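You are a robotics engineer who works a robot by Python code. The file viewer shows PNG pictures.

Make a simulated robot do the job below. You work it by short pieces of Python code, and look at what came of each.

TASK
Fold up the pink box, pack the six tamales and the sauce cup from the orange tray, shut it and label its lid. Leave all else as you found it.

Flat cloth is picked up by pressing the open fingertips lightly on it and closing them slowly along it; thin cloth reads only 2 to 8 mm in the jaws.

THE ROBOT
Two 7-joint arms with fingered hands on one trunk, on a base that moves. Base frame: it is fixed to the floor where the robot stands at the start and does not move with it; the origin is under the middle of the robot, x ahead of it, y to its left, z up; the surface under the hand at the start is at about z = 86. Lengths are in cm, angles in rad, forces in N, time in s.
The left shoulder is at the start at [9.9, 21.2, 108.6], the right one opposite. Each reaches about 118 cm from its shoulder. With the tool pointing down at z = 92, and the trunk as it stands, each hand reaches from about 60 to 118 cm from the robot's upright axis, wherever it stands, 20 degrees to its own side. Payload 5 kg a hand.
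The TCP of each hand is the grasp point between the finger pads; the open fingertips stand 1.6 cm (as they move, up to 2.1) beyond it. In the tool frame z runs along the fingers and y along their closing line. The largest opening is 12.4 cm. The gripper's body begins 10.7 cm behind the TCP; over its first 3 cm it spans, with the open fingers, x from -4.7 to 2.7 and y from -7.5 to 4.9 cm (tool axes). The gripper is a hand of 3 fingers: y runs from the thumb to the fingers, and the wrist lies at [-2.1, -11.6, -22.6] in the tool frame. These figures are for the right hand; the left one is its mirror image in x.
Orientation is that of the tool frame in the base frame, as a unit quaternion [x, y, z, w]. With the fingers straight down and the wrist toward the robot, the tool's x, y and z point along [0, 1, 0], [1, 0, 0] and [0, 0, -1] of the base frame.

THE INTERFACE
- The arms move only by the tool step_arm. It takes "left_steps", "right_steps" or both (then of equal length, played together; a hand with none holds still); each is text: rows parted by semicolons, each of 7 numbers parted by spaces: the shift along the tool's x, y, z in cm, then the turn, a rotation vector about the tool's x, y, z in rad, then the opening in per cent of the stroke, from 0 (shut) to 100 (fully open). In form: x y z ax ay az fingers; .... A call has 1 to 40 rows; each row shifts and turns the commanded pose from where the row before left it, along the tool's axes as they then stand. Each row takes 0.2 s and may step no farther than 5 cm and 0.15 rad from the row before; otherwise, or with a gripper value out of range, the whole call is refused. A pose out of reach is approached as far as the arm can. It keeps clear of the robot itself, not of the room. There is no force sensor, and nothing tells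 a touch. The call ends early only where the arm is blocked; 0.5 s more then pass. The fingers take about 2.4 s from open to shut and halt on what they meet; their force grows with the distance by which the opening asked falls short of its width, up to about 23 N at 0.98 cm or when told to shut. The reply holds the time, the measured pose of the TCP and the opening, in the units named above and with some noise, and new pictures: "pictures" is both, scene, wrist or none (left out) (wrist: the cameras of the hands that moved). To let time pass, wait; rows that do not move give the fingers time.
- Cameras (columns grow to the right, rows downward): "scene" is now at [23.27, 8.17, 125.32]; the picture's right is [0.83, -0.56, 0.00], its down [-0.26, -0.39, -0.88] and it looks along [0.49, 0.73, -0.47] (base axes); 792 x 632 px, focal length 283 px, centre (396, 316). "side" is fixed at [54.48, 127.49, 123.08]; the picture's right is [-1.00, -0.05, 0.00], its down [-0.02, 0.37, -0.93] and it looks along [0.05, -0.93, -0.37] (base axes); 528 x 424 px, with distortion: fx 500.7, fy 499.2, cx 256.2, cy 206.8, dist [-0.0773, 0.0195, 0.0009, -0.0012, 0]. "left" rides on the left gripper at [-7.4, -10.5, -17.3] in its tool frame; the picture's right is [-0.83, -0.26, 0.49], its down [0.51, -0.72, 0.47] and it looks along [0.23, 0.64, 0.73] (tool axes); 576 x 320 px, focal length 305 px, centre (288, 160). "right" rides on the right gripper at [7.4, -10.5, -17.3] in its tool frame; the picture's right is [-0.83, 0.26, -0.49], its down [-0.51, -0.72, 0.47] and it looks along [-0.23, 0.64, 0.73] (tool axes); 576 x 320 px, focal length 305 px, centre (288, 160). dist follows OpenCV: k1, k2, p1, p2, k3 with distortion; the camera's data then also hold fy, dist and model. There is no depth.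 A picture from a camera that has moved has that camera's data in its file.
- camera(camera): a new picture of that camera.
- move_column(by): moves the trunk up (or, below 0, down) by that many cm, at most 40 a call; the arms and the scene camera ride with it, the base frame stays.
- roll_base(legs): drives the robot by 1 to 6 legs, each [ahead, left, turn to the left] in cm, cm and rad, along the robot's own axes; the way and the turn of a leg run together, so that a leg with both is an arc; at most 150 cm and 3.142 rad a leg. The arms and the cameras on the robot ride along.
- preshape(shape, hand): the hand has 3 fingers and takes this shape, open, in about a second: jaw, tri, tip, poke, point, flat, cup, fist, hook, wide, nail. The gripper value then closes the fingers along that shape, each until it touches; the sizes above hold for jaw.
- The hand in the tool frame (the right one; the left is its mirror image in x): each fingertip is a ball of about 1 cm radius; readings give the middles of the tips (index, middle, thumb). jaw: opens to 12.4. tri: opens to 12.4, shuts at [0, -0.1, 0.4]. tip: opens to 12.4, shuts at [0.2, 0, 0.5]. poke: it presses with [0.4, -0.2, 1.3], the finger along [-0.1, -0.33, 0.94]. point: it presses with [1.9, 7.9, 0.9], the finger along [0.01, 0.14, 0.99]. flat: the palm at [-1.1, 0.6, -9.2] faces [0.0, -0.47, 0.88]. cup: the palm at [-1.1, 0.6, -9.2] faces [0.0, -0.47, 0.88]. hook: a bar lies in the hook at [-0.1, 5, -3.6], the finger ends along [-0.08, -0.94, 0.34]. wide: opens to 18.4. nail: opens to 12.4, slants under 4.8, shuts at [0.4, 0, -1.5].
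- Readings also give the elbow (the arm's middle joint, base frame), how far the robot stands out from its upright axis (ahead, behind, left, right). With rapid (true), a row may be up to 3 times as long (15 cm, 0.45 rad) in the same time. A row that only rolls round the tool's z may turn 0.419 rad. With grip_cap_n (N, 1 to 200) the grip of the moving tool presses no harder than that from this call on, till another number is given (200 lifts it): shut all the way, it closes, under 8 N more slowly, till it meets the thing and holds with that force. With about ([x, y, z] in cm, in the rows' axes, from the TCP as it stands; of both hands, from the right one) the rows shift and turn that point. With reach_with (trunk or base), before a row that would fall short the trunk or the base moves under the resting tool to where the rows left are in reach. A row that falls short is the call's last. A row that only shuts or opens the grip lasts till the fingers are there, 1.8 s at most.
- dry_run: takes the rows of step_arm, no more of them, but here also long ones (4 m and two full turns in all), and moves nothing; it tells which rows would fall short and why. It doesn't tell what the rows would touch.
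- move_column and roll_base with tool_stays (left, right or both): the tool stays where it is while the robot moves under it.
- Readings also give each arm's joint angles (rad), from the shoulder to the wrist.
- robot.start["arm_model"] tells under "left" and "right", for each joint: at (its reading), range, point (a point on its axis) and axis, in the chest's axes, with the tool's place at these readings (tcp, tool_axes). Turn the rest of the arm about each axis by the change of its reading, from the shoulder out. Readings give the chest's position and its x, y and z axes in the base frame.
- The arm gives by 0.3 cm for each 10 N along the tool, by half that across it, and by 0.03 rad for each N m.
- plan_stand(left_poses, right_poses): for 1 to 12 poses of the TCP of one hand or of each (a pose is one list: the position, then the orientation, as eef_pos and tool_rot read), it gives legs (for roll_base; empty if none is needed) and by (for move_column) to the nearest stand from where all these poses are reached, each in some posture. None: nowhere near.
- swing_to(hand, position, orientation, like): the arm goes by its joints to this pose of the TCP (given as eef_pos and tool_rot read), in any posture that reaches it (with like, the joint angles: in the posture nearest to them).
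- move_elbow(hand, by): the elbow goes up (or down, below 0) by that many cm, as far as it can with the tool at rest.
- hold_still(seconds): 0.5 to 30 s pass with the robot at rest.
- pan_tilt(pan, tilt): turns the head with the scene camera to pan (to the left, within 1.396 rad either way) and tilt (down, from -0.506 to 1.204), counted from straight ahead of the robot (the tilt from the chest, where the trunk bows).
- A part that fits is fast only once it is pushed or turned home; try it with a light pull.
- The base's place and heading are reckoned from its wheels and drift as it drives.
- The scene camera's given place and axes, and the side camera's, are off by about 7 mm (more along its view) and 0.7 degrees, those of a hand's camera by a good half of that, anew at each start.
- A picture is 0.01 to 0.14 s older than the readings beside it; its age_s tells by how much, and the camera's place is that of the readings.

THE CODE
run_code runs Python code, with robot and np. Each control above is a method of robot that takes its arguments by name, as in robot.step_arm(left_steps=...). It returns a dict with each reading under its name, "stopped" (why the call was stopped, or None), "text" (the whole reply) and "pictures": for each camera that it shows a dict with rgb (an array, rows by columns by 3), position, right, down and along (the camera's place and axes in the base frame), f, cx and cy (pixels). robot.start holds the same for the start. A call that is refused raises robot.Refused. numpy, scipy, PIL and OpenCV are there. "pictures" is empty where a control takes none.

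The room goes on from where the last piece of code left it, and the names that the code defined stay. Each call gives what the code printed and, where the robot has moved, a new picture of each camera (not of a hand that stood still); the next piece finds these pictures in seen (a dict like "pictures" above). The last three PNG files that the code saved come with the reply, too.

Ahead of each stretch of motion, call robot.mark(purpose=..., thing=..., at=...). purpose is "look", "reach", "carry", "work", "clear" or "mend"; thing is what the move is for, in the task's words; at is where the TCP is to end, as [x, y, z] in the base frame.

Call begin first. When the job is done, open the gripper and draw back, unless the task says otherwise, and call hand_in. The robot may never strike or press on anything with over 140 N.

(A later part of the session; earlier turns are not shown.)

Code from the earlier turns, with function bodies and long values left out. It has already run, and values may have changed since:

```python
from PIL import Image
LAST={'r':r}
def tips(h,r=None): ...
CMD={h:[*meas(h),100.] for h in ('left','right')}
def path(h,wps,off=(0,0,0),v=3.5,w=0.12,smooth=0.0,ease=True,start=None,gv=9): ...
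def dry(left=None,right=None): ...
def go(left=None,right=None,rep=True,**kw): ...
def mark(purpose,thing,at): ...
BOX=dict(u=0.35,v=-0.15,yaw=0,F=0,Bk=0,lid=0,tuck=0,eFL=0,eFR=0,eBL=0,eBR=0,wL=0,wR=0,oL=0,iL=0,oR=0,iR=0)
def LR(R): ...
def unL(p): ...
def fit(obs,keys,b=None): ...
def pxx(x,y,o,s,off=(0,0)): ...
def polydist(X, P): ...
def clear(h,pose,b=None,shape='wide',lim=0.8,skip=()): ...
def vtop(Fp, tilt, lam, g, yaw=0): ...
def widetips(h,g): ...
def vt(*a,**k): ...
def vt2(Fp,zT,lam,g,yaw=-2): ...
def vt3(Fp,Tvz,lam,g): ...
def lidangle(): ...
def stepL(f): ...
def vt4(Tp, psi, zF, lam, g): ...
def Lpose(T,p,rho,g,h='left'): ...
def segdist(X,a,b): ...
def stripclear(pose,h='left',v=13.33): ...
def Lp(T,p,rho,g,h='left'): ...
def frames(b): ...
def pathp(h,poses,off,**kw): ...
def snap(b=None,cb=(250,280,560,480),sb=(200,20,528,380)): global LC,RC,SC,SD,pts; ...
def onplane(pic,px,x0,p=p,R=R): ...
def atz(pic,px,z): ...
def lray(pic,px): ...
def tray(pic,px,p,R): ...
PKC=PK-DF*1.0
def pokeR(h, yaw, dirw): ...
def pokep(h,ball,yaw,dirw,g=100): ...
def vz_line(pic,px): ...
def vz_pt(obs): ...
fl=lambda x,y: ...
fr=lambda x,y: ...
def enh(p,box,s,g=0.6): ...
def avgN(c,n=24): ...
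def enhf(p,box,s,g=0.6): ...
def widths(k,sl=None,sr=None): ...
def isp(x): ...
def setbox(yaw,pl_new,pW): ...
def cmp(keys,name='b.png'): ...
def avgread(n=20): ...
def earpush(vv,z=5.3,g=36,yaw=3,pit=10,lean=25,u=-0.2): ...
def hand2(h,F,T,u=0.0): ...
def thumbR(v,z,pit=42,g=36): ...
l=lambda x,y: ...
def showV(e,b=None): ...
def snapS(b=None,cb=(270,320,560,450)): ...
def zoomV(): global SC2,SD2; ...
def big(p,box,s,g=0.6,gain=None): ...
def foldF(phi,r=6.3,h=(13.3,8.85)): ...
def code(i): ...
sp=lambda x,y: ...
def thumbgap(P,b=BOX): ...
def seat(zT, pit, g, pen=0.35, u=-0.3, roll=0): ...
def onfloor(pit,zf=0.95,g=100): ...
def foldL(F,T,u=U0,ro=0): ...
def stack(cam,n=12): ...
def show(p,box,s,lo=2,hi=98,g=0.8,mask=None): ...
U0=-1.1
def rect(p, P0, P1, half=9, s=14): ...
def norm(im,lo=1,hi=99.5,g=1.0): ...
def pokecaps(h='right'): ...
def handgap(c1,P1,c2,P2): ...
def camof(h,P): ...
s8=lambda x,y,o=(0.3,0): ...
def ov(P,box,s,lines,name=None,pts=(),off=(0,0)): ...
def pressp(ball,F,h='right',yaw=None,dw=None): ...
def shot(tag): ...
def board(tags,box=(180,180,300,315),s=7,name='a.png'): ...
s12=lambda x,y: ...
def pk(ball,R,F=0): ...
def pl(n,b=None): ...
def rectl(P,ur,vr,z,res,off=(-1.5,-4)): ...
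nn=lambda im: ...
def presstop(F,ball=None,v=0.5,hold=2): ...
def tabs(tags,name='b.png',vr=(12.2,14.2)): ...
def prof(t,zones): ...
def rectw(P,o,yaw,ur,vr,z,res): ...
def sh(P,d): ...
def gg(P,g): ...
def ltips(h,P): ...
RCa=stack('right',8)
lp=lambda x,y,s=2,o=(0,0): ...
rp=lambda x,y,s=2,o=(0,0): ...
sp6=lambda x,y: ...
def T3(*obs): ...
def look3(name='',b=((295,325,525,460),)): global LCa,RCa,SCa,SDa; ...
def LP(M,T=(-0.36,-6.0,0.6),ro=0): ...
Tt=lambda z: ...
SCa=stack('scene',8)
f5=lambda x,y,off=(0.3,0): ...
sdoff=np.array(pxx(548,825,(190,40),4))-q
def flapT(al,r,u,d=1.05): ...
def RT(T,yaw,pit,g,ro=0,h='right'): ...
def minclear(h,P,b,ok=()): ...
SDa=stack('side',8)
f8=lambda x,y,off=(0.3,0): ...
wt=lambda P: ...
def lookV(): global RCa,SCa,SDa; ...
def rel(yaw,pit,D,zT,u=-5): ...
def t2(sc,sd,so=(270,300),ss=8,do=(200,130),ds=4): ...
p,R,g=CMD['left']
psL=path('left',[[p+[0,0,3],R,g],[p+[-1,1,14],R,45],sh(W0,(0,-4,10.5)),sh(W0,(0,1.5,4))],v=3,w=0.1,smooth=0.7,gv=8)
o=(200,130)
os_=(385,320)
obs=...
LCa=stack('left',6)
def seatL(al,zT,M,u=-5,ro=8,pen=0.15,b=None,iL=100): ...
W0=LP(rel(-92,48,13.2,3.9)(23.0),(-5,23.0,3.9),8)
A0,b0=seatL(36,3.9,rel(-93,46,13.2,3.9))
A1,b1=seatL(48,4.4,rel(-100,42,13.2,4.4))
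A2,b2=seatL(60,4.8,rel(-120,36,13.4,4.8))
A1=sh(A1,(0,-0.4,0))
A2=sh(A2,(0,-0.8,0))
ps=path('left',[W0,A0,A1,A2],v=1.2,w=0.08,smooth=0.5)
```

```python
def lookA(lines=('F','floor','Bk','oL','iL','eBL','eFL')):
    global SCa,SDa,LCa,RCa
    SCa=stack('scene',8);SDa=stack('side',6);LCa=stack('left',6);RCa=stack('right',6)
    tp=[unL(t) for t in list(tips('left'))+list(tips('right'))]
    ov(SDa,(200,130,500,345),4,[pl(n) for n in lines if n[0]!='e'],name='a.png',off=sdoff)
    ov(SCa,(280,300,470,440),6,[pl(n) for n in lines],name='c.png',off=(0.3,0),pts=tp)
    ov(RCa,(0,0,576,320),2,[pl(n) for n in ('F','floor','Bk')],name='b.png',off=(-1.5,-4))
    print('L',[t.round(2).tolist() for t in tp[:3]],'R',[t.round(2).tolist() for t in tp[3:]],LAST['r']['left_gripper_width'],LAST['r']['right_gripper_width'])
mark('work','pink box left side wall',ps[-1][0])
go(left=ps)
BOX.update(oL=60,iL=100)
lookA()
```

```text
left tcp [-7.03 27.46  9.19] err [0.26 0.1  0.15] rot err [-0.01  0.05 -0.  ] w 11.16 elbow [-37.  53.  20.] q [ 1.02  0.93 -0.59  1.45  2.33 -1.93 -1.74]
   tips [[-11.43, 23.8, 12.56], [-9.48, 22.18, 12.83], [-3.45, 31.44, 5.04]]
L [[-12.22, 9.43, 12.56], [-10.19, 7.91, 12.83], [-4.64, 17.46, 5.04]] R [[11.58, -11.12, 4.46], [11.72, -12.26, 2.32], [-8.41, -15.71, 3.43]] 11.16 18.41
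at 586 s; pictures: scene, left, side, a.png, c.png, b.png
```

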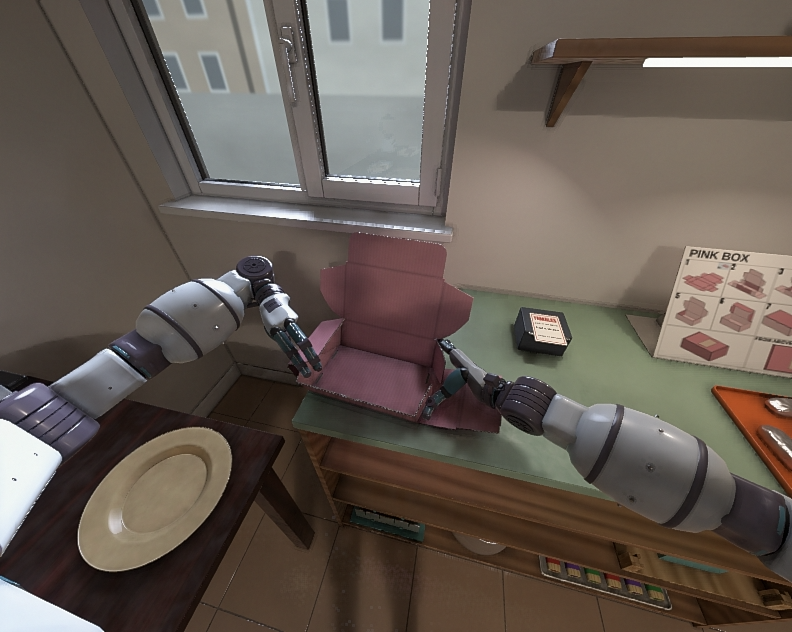

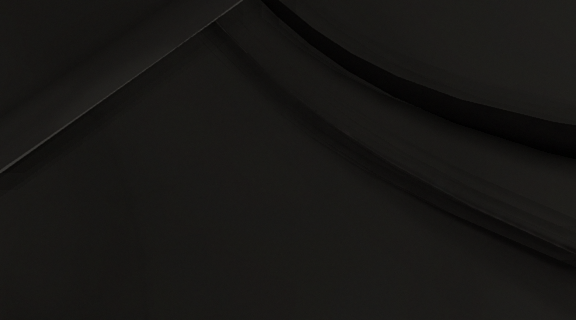

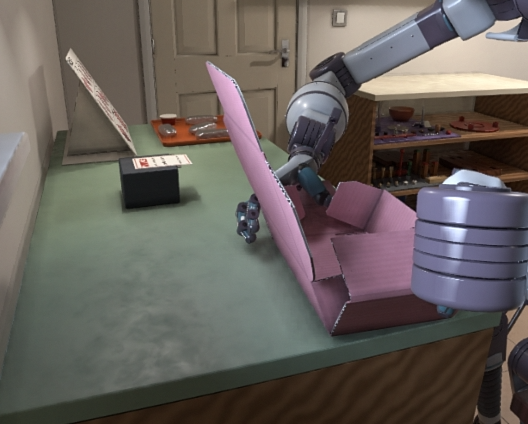

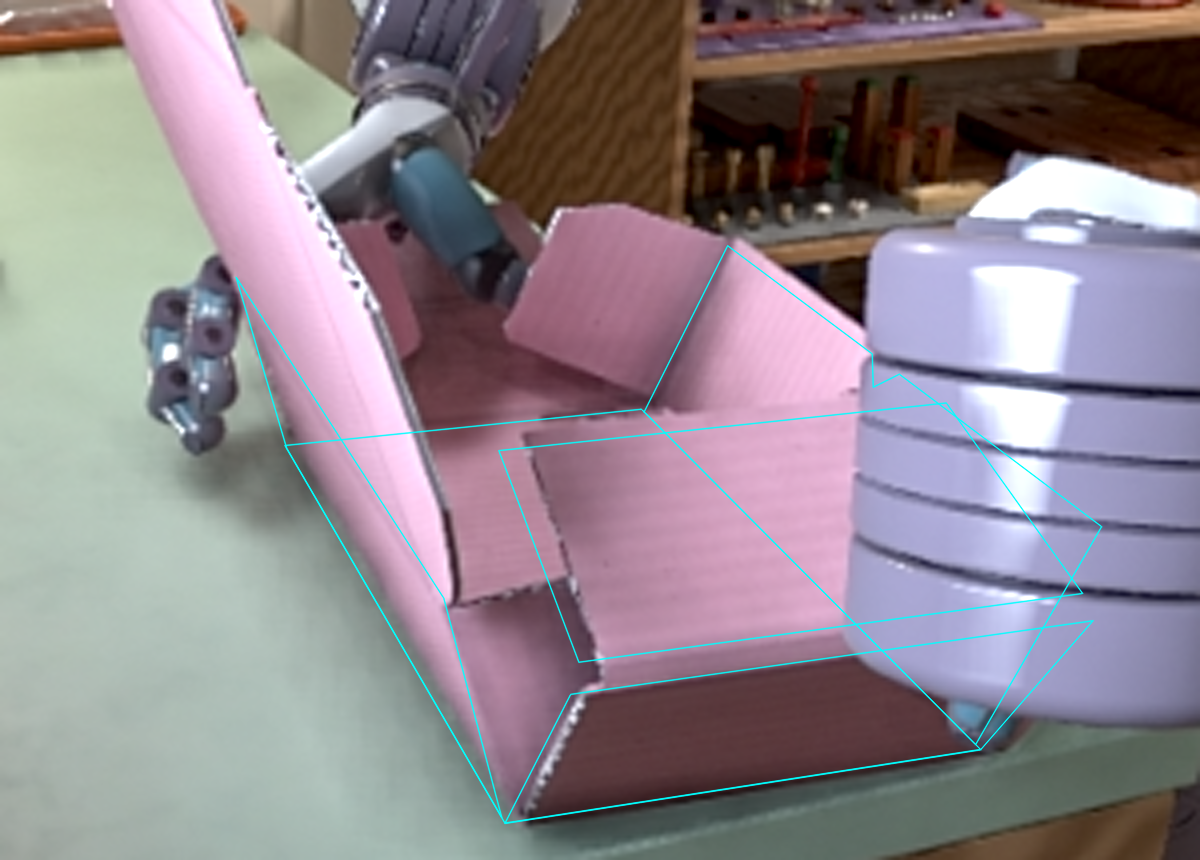

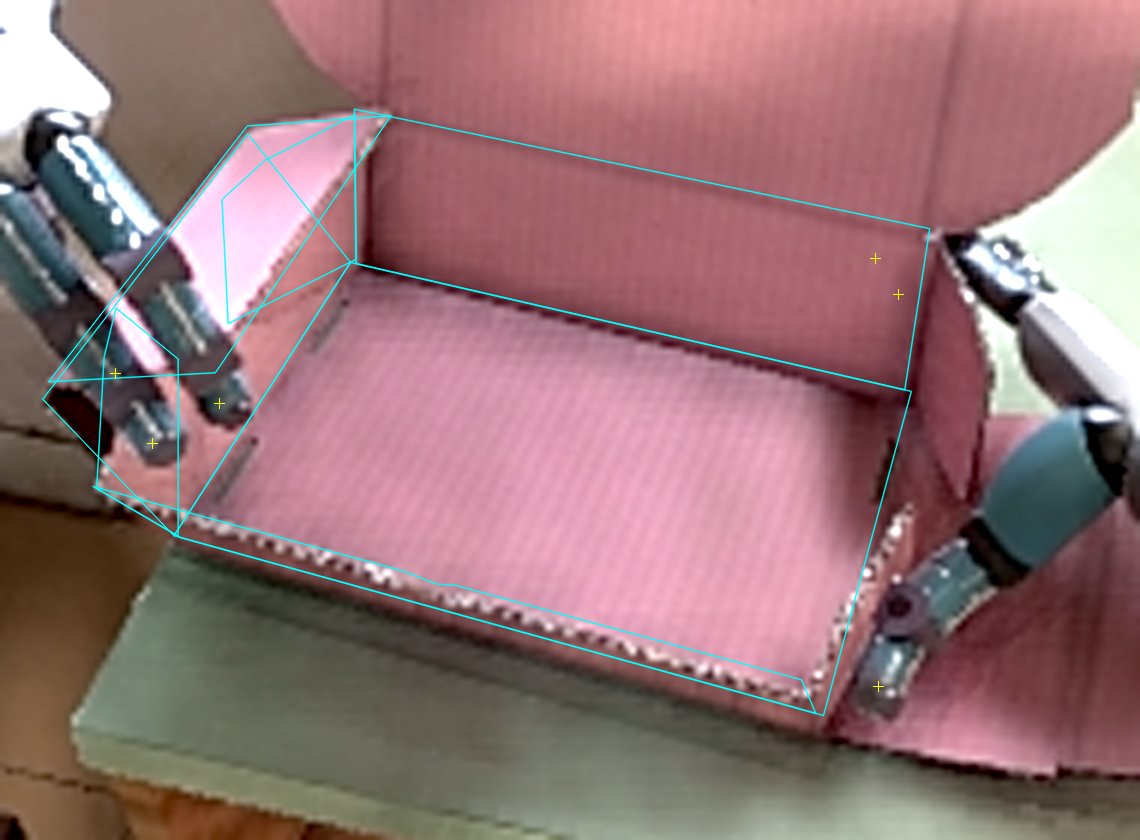

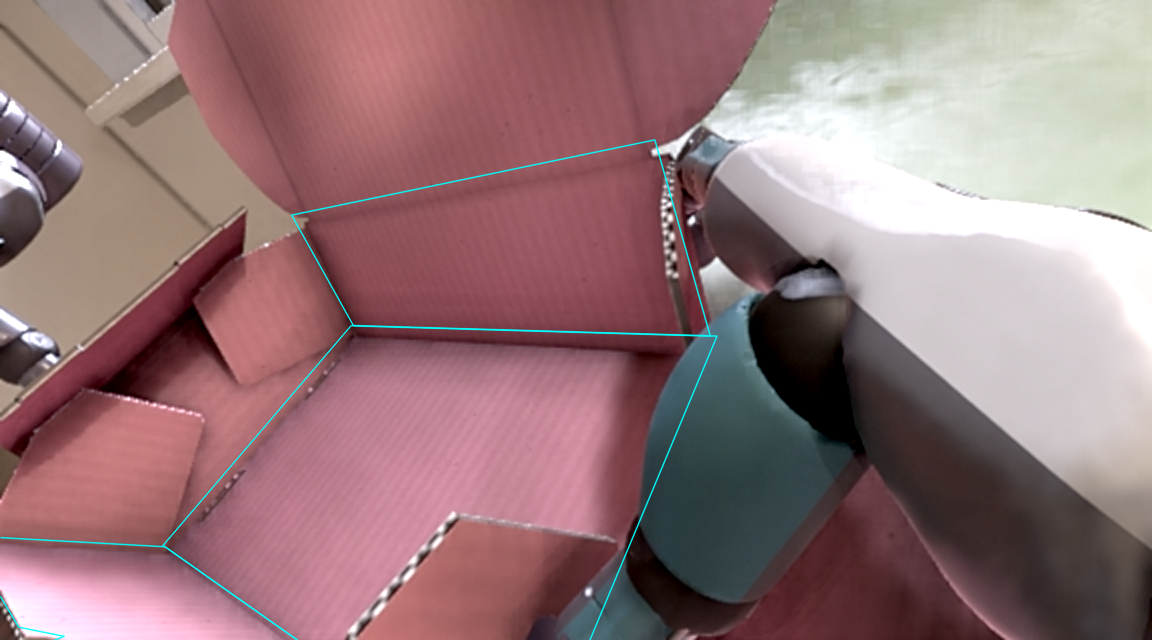

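```python
o=(200,130);os_=(280,300)
obs=[(SDa,('Bk',(8.3,13.45)),pxx(452,604,o,4,sdoff)),(SDa,('floor',(8.2,13.75)),pxx(527,817,o,4,sdoff)),(SDa,('oL',(8.2,8.3)),pxx(588,692,o,4,sdoff)),
(SDa,('F',(-8.3,-13.45)),pxx(735,240,o,4,sdoff)),(SDa,('floor',(-8.2,-13.45)),pxx(655,404,o,4,sdoff)),(SDa,('iL',(7.6,8.15)),pxx(526,436,o,4,sdoff)),
(SCa,('floor',(8.2,-13.45)),pxx(905,398,os_,6,(0.3,0))),(SCa,('floor',(8.2,13.45)),pxx(368,266,os_,6,(0.3,0))),(SCa,('F',(-8.3,-13.45)),pxx(812,695,os_,6,(0.3,0))),(SCa,('Bk',(8.3,-13.45)),pxx(940,237,os_,6,(0.3,0))),(SCa,('F',(-8.3,13.45)),pxx(102,494,os_,6,(0.3,0)))]
BOX.update(fit(obs,['u','v','yaw','F','Bk','oL','iL']))
print([unL(t).round(2) for t in tips('left')],[unL(t).round(2) for t in tips('right')])
print(clear('left',CMD['left'],BOX,shape='jaw',lim=1.5))
WS=[seatL(64,4.9,(-13.6,8.4,10.5)),seatL(66,4.9,(-13.7,8.4,6.3)),seatL(72,4.9,(-11.3,7.2,6.3)),seatL(80,5.0,(-9.55,6,6.3)),seatL(90,5.1,(-9.55,5,6.3))]
for (P,b),F_ in zip(WS,(65,65,76,90,90)): print(round(P[2]),ltips('left',P),clear('left',P,dict(b,F=F_,Bk=max(73,F_)),shape='jaw',lim=0.9))
```

```text
{'u': -0.4, 'v': 13.5, 'yaw': -2.8, 'F': 68.1, 'Bk': 71.5, 'oL': 58.5, 'iL': 96.9} res 2.2
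[array([-11.52,   9.77,  12.56]), array([-9.5 ,  8.25, 12.83]), array([-3.93, 17.78,  5.04])] [array([ 12.23, -10.83,   4.46]), array([ 12.38, -11.97,   2.32]), array([ -7.77, -15.38,   3.43])]
{'th0-oL': 1.47, 'th0-sL': 0.86, 'th0-iL': 0.85, 'th1-eFL': 0.77, 'th1-oL': -0.67, 'th1-sL': -0.64, 'th1-iL': -0.04, 'th2-eFL': 0.45, 'th2-oL': -0.42, 'th2-sL': -0.31, 'th2-iL': 0.47}
97 [[-15.2, 10.1, 10.3], [-13.6, 8.4, 10.5], [-5.0, 18.1, 4.9]] {'th1-oL': 0.01, 'th1-sL': 0.03, 'th1-iL': 0.56, 'th2-oL': 0.26, 'th2-sL': 0.32}
90 [[-15.3, 10.1, 6.1], [-13.7, 8.4, 6.3], [-5.0, 18.3, 4.9]] {'th0-eFL': 0.64, 'th0-sL': 0.66, 'th0-iL': 0.66, 'th1-eFL': 0.68, 'th1-oL': 0.01, 'th1-sL': 0.01, 'th1-iL': 0.42, 'th2-oL': 0.38, 'th2-sL': 0.43}
79 [[-13.1, 8.7, 6.0], [-11.3, 7.2, 6.3], [-5.0, 17.2, 4.9]] {'f1-F': 0.37, 'th0-sL': 0.84, 'th0-iL': 0.88, 'th1-eFL': 0.47, 'th1-oL': 0.01, 'th1-sL': 0.04, 'th1-iL': 0.68, 'th2-eFL': 0.56, 'th2-oL': 0.34, 'th2-sL': 0.53}
71 [[-11.5, 7.3, 6.0], [-9.5, 6.0, 6.3], [-5.0, 15.9, 5.0]] {'f1-F': 0.21, 'th1-eFL': 0.03, 'th1-oL': 0.02, 'th1-sL': 0.09, 'th1-iL': 0.8, 'th2-eFL': -0.21, 'th2-oL': 0.13, 'th2-sL': 0.65}
71 [[-11.5, 6.3, 6.0], [-9.5, 5.0, 6.3], [-5.0, 14.9, 5.1]] {'f1-F': 0.21, 'th1-eFL': -0.89, 'th1-oL': 0.27, 'th1-sL': 0.52, 'th2-eFL': -1.0, 'th2-oL': 0.01}
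at 586 s; pictures: none, as the robot has not moved
```

```python
WS=[seatL(63,4.9,(-13.4,8.2,10.5),pen=0.6),seatL(66,4.9,(-13.4,7.8,6.3),pen=0.6),seatL(70,4.9,(-11.6,6.2,6.3),pen=0.6),seatL(75,5.0,(-10.4,4.6,6.3),pen=0.6)]
for (P,b),F_ in zip(WS,(66,66,70,80)): print(round(P[2]),ltips('left',P),clear('left',P,dict(b,F=F_,Bk=max(73,F_)),shape='jaw',lim=0.5))
p1=path('left',[WS[0][0],WS[1][0],WS[2][0]],v=1.5,w=0.09,smooth=0.3)
p2=path('left',[WS[3][0]],v=0.6,w=0.06,start=p1[-1])
R0_=CMD['right'];r2=path('right',[sh(R0_,(-1.0,0,0))],v=1.0/(len(p2)-2))
rr=[R0_]*len(p1)+r2
print(len(p1),len(p2),len(r2));dry(left=p1+p2)
mark('work','pink box front wall',p2[-1][0])
go(left=p1+p2,right=rr)
BOX.update(oL=75,F=80,Bk=80)
lookA()
```

```text
95 [[-15.0, 9.9, 10.3], [-13.4, 8.2, 10.5], [-5.0, 17.8, 4.9]] {'th1-oL': -0.44, 'th1-sL': -0.41, 'th1-iL': 0.11, 'th2-oL': -0.16, 'th2-sL': -0.09}
89 [[-15.0, 9.5, 6.1], [-13.4, 7.8, 6.3], [-5.0, 17.9, 4.9]] {'th0-eFL': 0.39, 'th0-sL': 0.41, 'th0-iL': 0.39, 'th1-eFL': 0.32, 'th1-oL': -0.44, 'th1-sL': -0.43, 'th1-iL': -0.02, 'th2-oL': -0.03, 'th2-sL': 0.07}
88 [[-13.5, 7.6, 6.0], [-11.6, 6.2, 6.3], [-5.0, 17.3, 4.9]] {'f1-F': -0.23, 'th0-eFL': 0.35, 'th0-sL': 0.3, 'th0-iL': 0.3, 'th1-eFL': 0.07, 'th1-oL': -0.44, 'th1-sL': -0.43, 'th1-iL': 0.05, 'th2-eFL': 0.45, 'th2-oL': 0.03, 'th2-sL': 0.23}
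91 [[-12.4, 5.8, 6.0], [-10.4, 4.6, 6.3], [-5.0, 16.8, 5.0]] {'f1-F': -0.04, 'th0-sL': 0.14, 'th0-iL': 0.14, 'th1-eFL': 0.02, 'th1-oL': -0.44, 'th1-sL': -0.44, 'th1-iL': 0.04, 'th2-eFL': 0.3, 'th2-oL': 0.09, 'th2-sL': 0.39}
11 5 5
left 16 every row is in reach
left fingertips at the last pose, as now bent (base frame): [[31.0, 62.8, 92.0], [33.5, 62.2, 92.3], [35.2, 75.5, 91.1]]
left tcp [-8.06 25.06  6.17] err [0.21 0.08 0.16] rot err [ 0.16 -0.14 -0.18] w 11.02 elbow [-40.  58.  26.] q [ 1.07  1.12 -0.76  1.84  1.96 -1.53 -1.61]
   tips [[-11.61, 21.02, 5.55], [-10.36, 18.99, 6.42], [-4.95, 29.87, 5.17]]
right tcp [0.17 1.96 2.66] err [ 0.29 -0.07  0.08] rot err [ 0.13 -0.03 -0.13] w 18.4 elbow [-30. -58.  19.] q [ 1.22  0.79 -1.33  1.94  0.66 -0.33  1.57]
   tips [[10.16, 2.42, 4.47], [10.53, 1.21, 2.47], [-9.67, -1.32, 3.63]]
L [[-11.57, 6.99, 5.55], [-10.22, 5.02, 6.42], [-5.34, 16.14, 5.17]] R [[11.08, -10.54, 4.47], [11.51, -11.73, 2.47], [-8.55, -15.23, 3.63]] 11.02 18.4
at 589 s; pictures: scene, right, left, side, a.png, c.png, b.png
```

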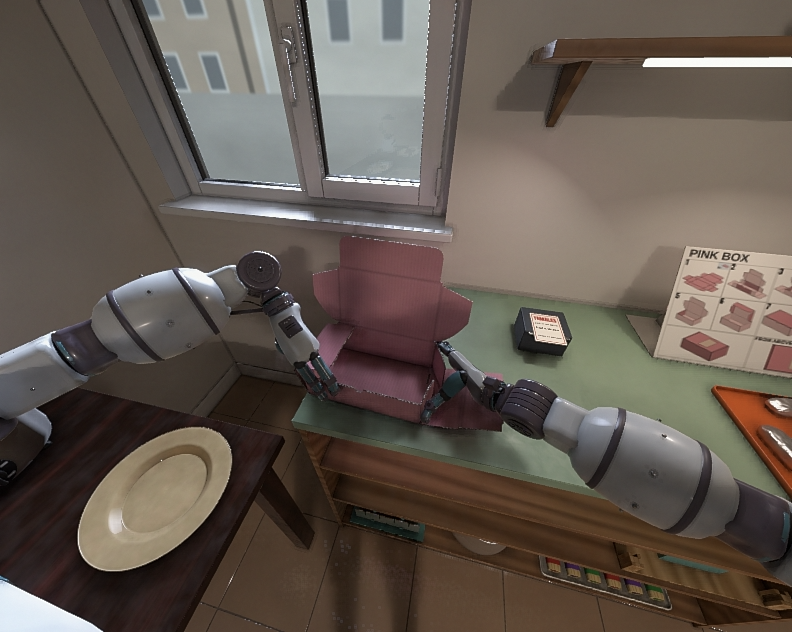

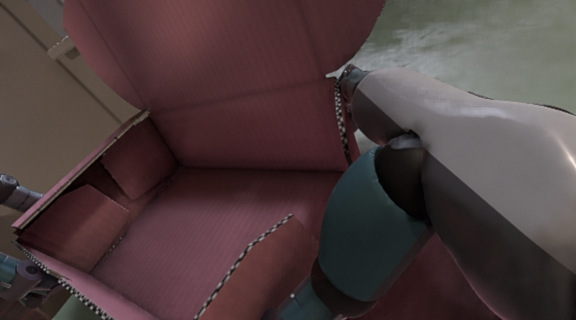

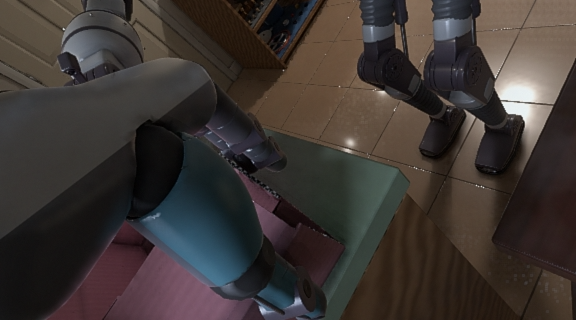

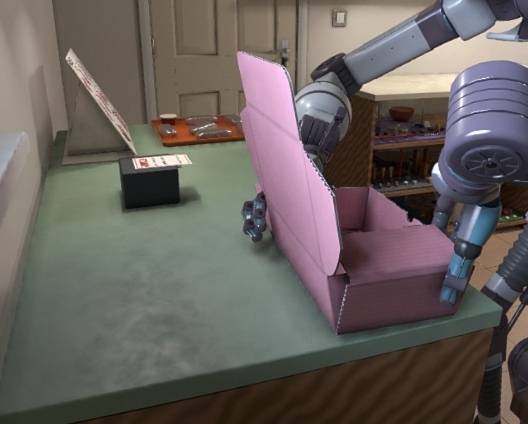

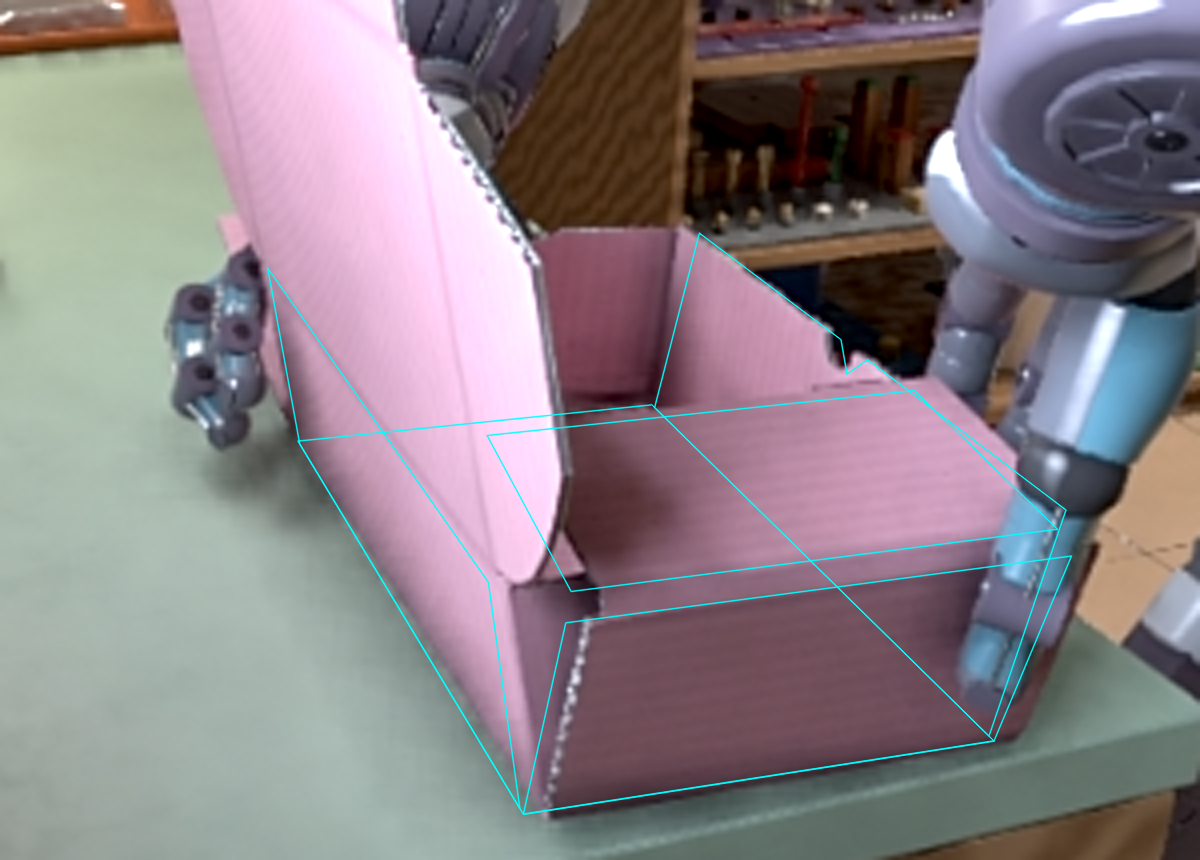

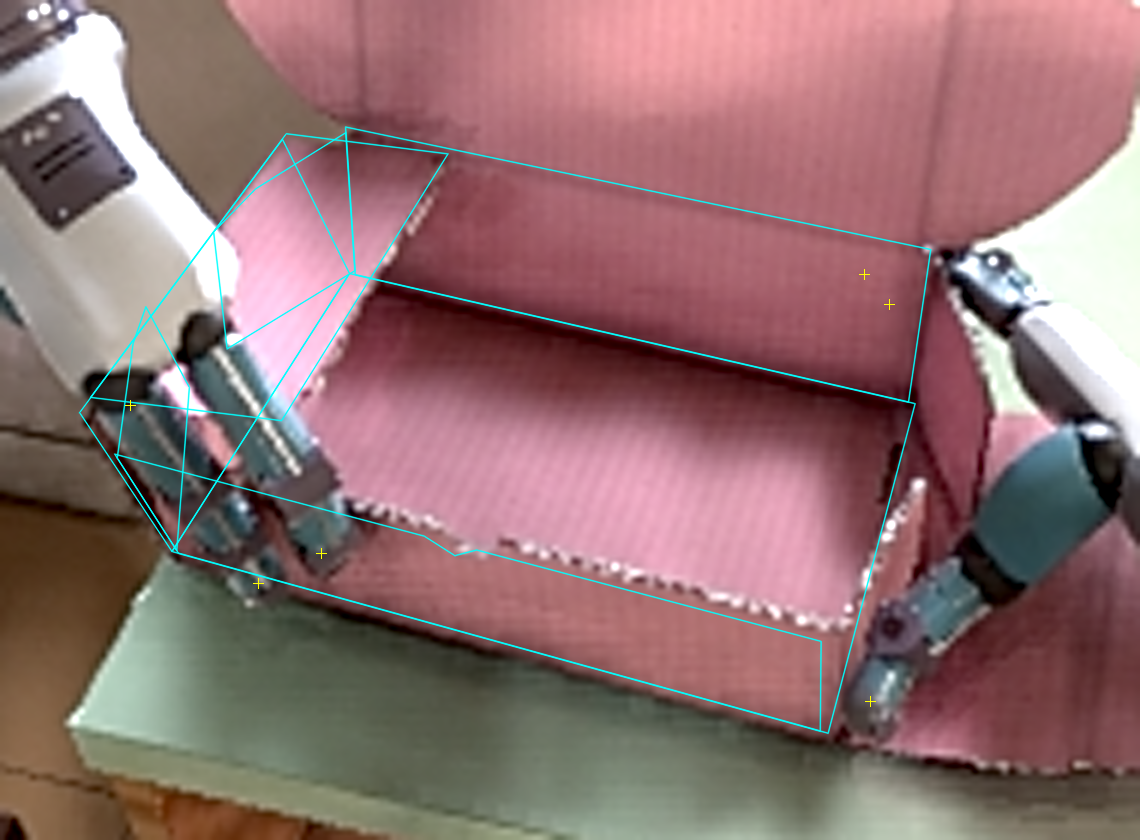

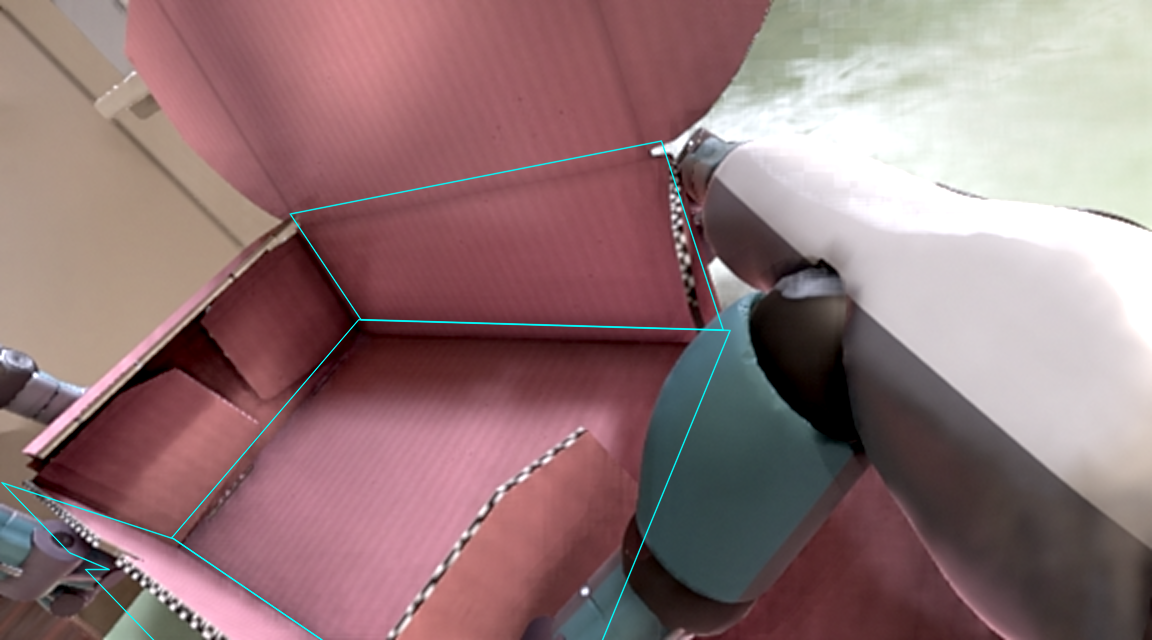

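```python
obs=[(SDa,('Bk',(8.3,13.45)),pxx(512,585,o,4,sdoff)),(SDa,('floor',(8.2,13.75)),pxx(548,816,o,4,sdoff)),(SDa,('oL',(8.2,8.3)),pxx(590,620,o,4,sdoff)),(SDa,('floor',(-8.2,13.75)),pxx(1016,738,o,4,sdoff)),
(SDa,('F',(-8.3,-13.45)),pxx(685,229,o,4,sdoff)),(SDa,('iL',(-7.6,8.15)),pxx(930,378,o,4,sdoff)),
(SCa,('floor',(8.2,-13.45)),pxx(912,408,os_,6,(0.3,0))),(SCa,('F',(-8.3,-13.45)),pxx(843,622,os_,6,(0.3,0))),(SCa,('Bk',(8.3,-13.45)),pxx(940,252,os_,6,(0.3,0)))]
BOX.update(fit(obs,['u','v','yaw','F','Bk','oL','iL']))
print([unL(t).round(2) for t in tips('left')],[unL(t).round(2) for t in tips('right')])
print(clear('left',CMD['left'],BOX,shape='jaw',lim=1.0))
Image.fromarray(show(RCa,(0,90,200,320),5,hi=99)).save('b.png')
```

```text
{'u': -1.0, 'v': 13.4, 'yaw': -1.8, 'F': 87.1, 'Bk': 79.0, 'oL': 75.4, 'iL': 94.6} res 2.1
[array([-10.88,   7.25,   5.55]), array([-9.57,  5.25,  6.42]), array([-4.5 , 16.3 ,  5.17])] [array([ 11.47, -10.65,   4.47]), array([ 11.88, -11.85,   2.47]), array([ -8.23, -15.02,   3.63])]
{'f1-F': 0.1, 'th0-oL': 0.78, 'th0-sL': 0.24, 'th0-iL': 0.25, 'th1-eFL': 0.24, 'th1-oL': -0.23, 'th1-sL': -0.23, 'th1-iL': 0.23, 'th2-eFL': 0.31, 'th2-oL': 0.29, 'th2-sL': 0.53}
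at 589 s; pictures: b.png
```

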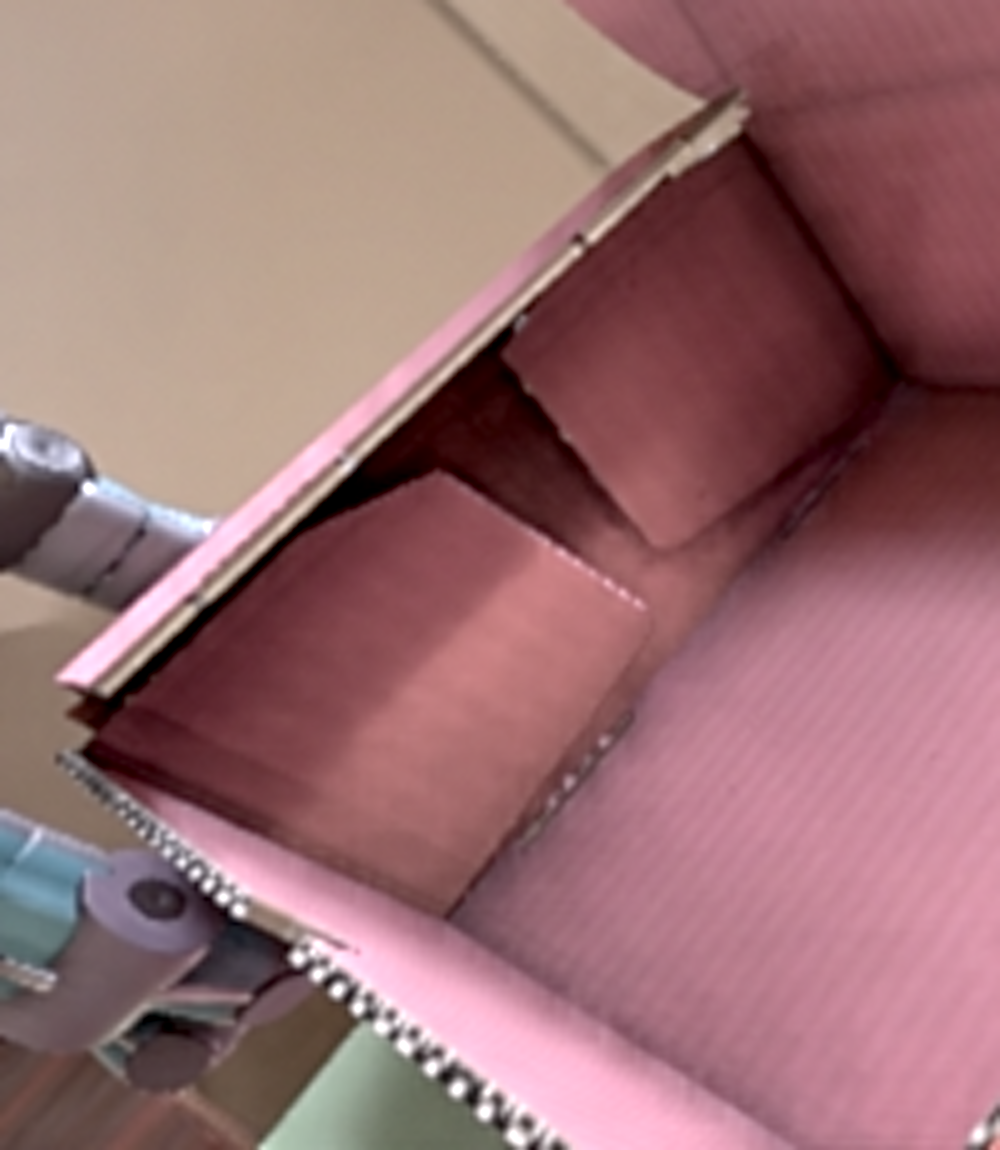

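```python
WS=[seatL(79,5.0,(-9.6,4.8,6.3),pen=0.4),seatL(89,5.1,(-9.6,4.2,6.3),pen=0.4)]
for (P,b) in WS: print(round(P[2]),ltips('left',P),clear('left',P,dict(b,F=88,Bk=86,eFL=90),shape='jaw',lim=0.5))
p1=path('left',[WS[0][0]],v=0.2,w=0.03);p2=path('left',[WS[1][0]],v=0.5,w=0.05,start=p1[-1])
R0_=CMD['right'];r2=path('right',[sh(R0_,(-1.25,0.15,0))],v=0.4)
print(len(p1),len(p2),len(r2));dry(left=p1+p2)
mark('work','pink box left side wall',p2[-1][0])
go(left=p1+p2,right=r2)
BOX.update(oL=89,F=88,Bk=86,eFL=90,eBL=90,iL=90)
lookA()
```

```text
82 [[-11.7, 5.9, 6.0], [-9.6, 4.8, 6.3], [-5.0, 16.1, 5.0]] {'f1-F': 0.04, 'th1-oL': -0.24, 'th1-sL': -0.21, 'th1-iL': 0.43, 'th2-oL': 0.08}
76 [[-11.6, 5.4, 6.0], [-9.6, 4.2, 6.3], [-5.0, 14.7, 5.1]] {'f1-F': 0.04, 'th1-eFL': 0.31, 'th1-oL': -0.12, 'th1-sL': 0.07, 'th2-eFL': 0.14, 'th2-oL': -0.25}
5 4 6
left 9 every row is in reach
left fingertips at the last pose, as now bent (base frame): [[31.6, 62.5, 91.6], [33.4, 61.0, 92.4], [35.0, 73.1, 91.0]]
left tcp [-8.53 23.76  6.09] err [0.12 0.2  0.03] rot err [ 0.17  0.15 -0.11] w 8.17 elbow [-40.  57.  26.] q [ 1.07  1.11 -0.76  1.86  1.96 -1.52 -1.59]
   tips [[-11.53, 20.58, 5.76], [-10.1, 18.59, 6.29], [-6.45, 27.42, 5.15]]
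right tcp [-0.98  1.95  2.61] err [ 0.38 -0.27  0.03] rot err [ 0.41  0.28 -0.23] w 18.37 elbow [-31. -59.  18.] q [ 1.19  0.8  -1.31  1.97  0.63 -0.34  1.58]
   tips [[9.27, 2.29, 4.46], [9.38, 1.19, 2.36], [-10.84, -1.43, 3.4]]
L [[-10.79, 6.8, 5.76], [-9.3, 4.86, 6.29], [-5.93, 13.81, 5.15]] R [[10.58, -10.81, 4.46], [10.72, -11.91, 2.36], [-9.39, -15.17, 3.4]] 8.17 18.37
at 592 s; pictures: scene, right, left, side, a.png, c.png, b.png
```

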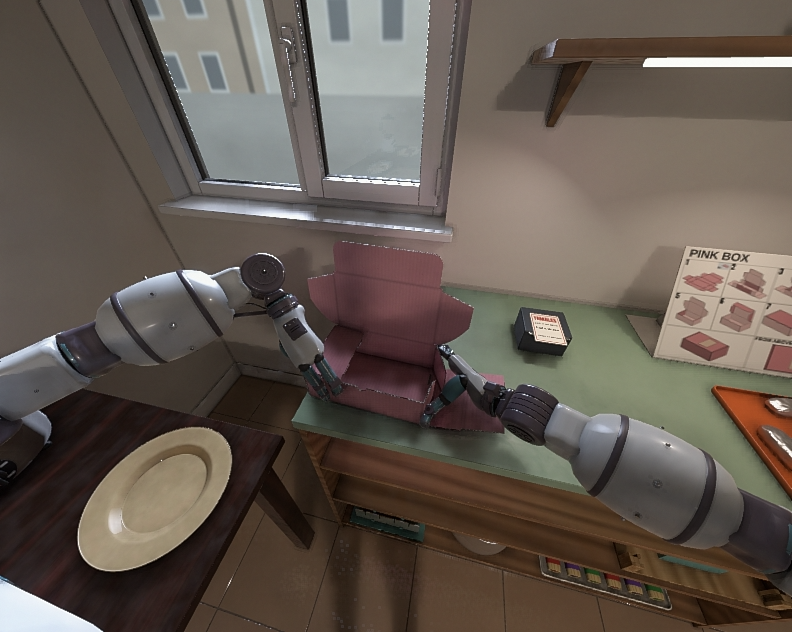

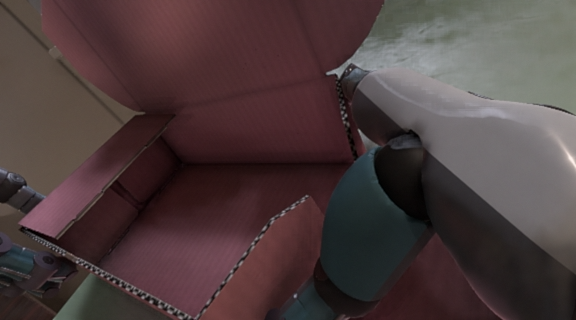

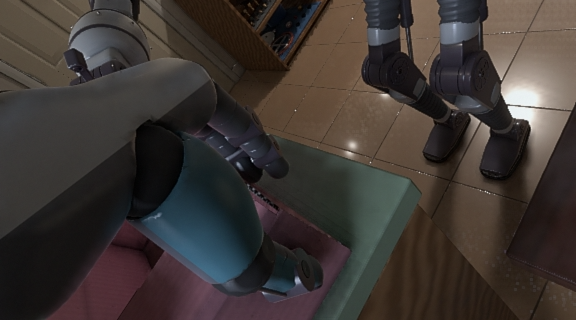

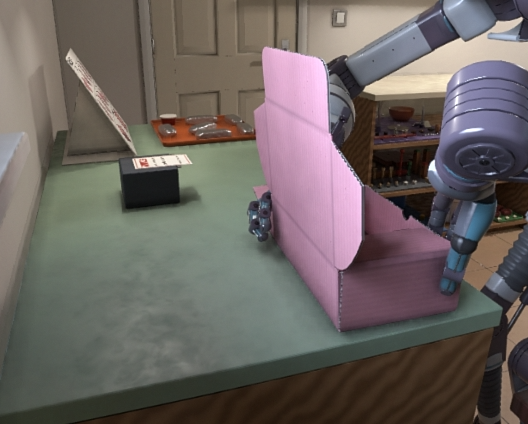

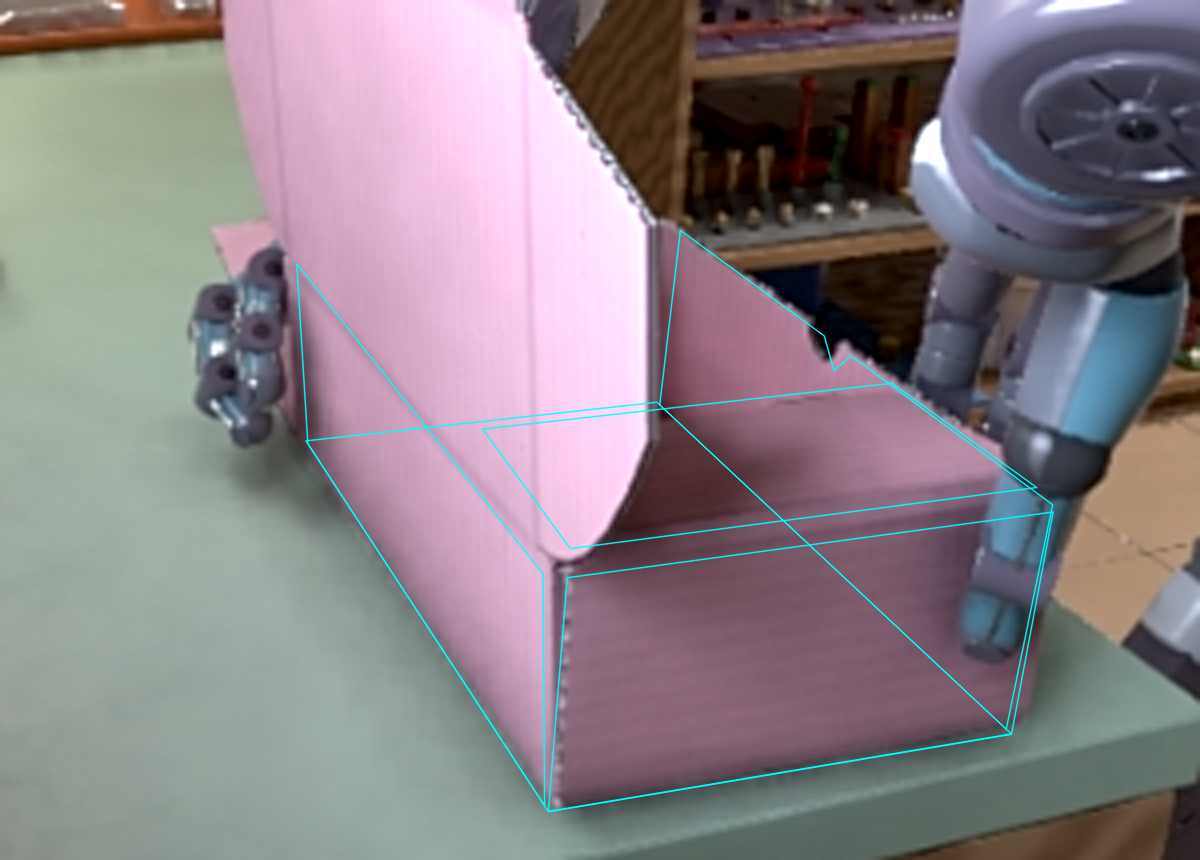

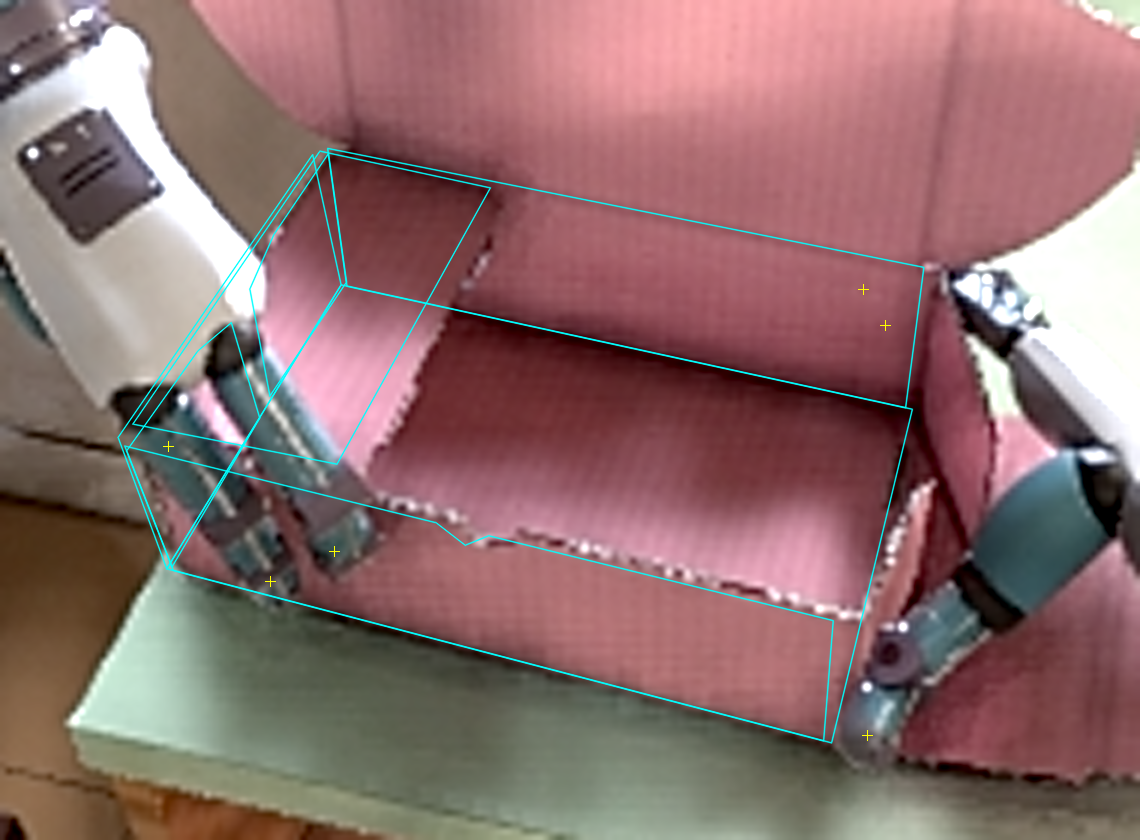

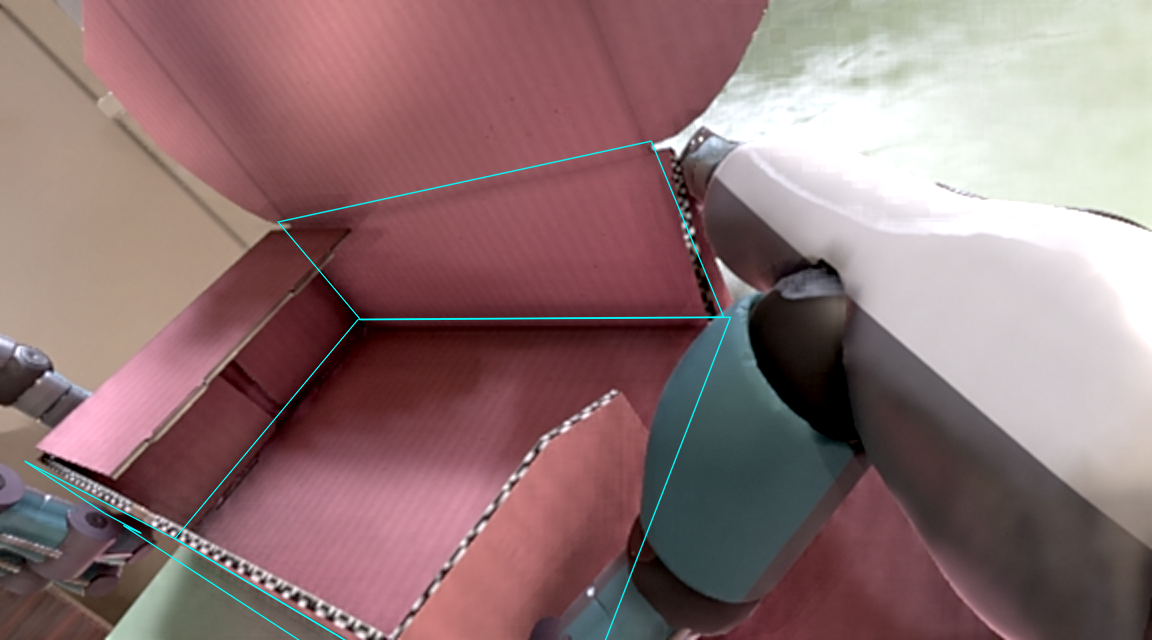

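```python
obs=[(SDa,('Bk',(8.3,13.45)),pxx(556,562,o,4,sdoff)),(SDa,('floor',(8.2,13.75)),pxx(560,806,o,4,sdoff)),(SDa,('floor',(-8.2,13.75)),pxx(1026,722,o,4,sdoff)),(SDa,('oL',(8.2,8.3)),pxx(570,566,o,4,sdoff)),
(SDa,('F',(-8.3,-13.45)),pxx(665,222,o,4,sdoff)),(SCa,('iL',(7.6,8.15)),pxx(510,197,os_,6,(0.3,0))),(SCa,('F',(-7.3,0)),pxx(485,545,os_,6,(0.3,0))),
(SCa,('floor',(8.2,-13.45)),pxx(925,415,os_,6,(0.3,0))),(SCa,('F',(-8.3,-13.45)),pxx(862,615,os_,6,(0.3,0))),(SCa,('Bk',(8.3,-13.45)),pxx(940,270,os_,6,(0.3,0)))]
BOX.update(fit(obs,['u','v','yaw','F','Bk','oL','iL']))
print([unL(t).round(2) for t in tips('left')],[unL(t).round(2) for t in tips('right')])
print(clear('left',CMD['left'],BOX,shape='jaw',lim=1.0),ltips('left',CMD['left']),U0)
print(PKC)
Image.fromarray(show(RCa,(0,90,200,320),5,hi=99)).save('b.png')
```

```text
{'u': -1.4, 'v': 12.9, 'yaw': -1.1, 'F': 92.7, 'Bk': 85.8, 'oL': 92.3, 'iL': 85.8} res 2.6
[array([-10.25,   7.5 ,   5.76]), array([-8.78,  5.54,  6.29]), array([-5.3 , 14.44,  5.15])] [array([ 10.89, -10.39,   4.46]), array([ 11.02, -11.5 ,   2.36]), array([ -9.14, -14.49,   3.4 ])]
{'f1-F': 0.05, 'th1-eFL': 0.93, 'th1-oL': 0.92, 'th2-eFL': 0.76, 'th2-oL': 0.66} [[-11.1, 6.1, 6.0], [-9.1, 4.9, 6.3], [-4.4, 15.3, 5.1]] -1.1
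[0.5  0.13 0.36]
at 592 s; pictures: b.png
```

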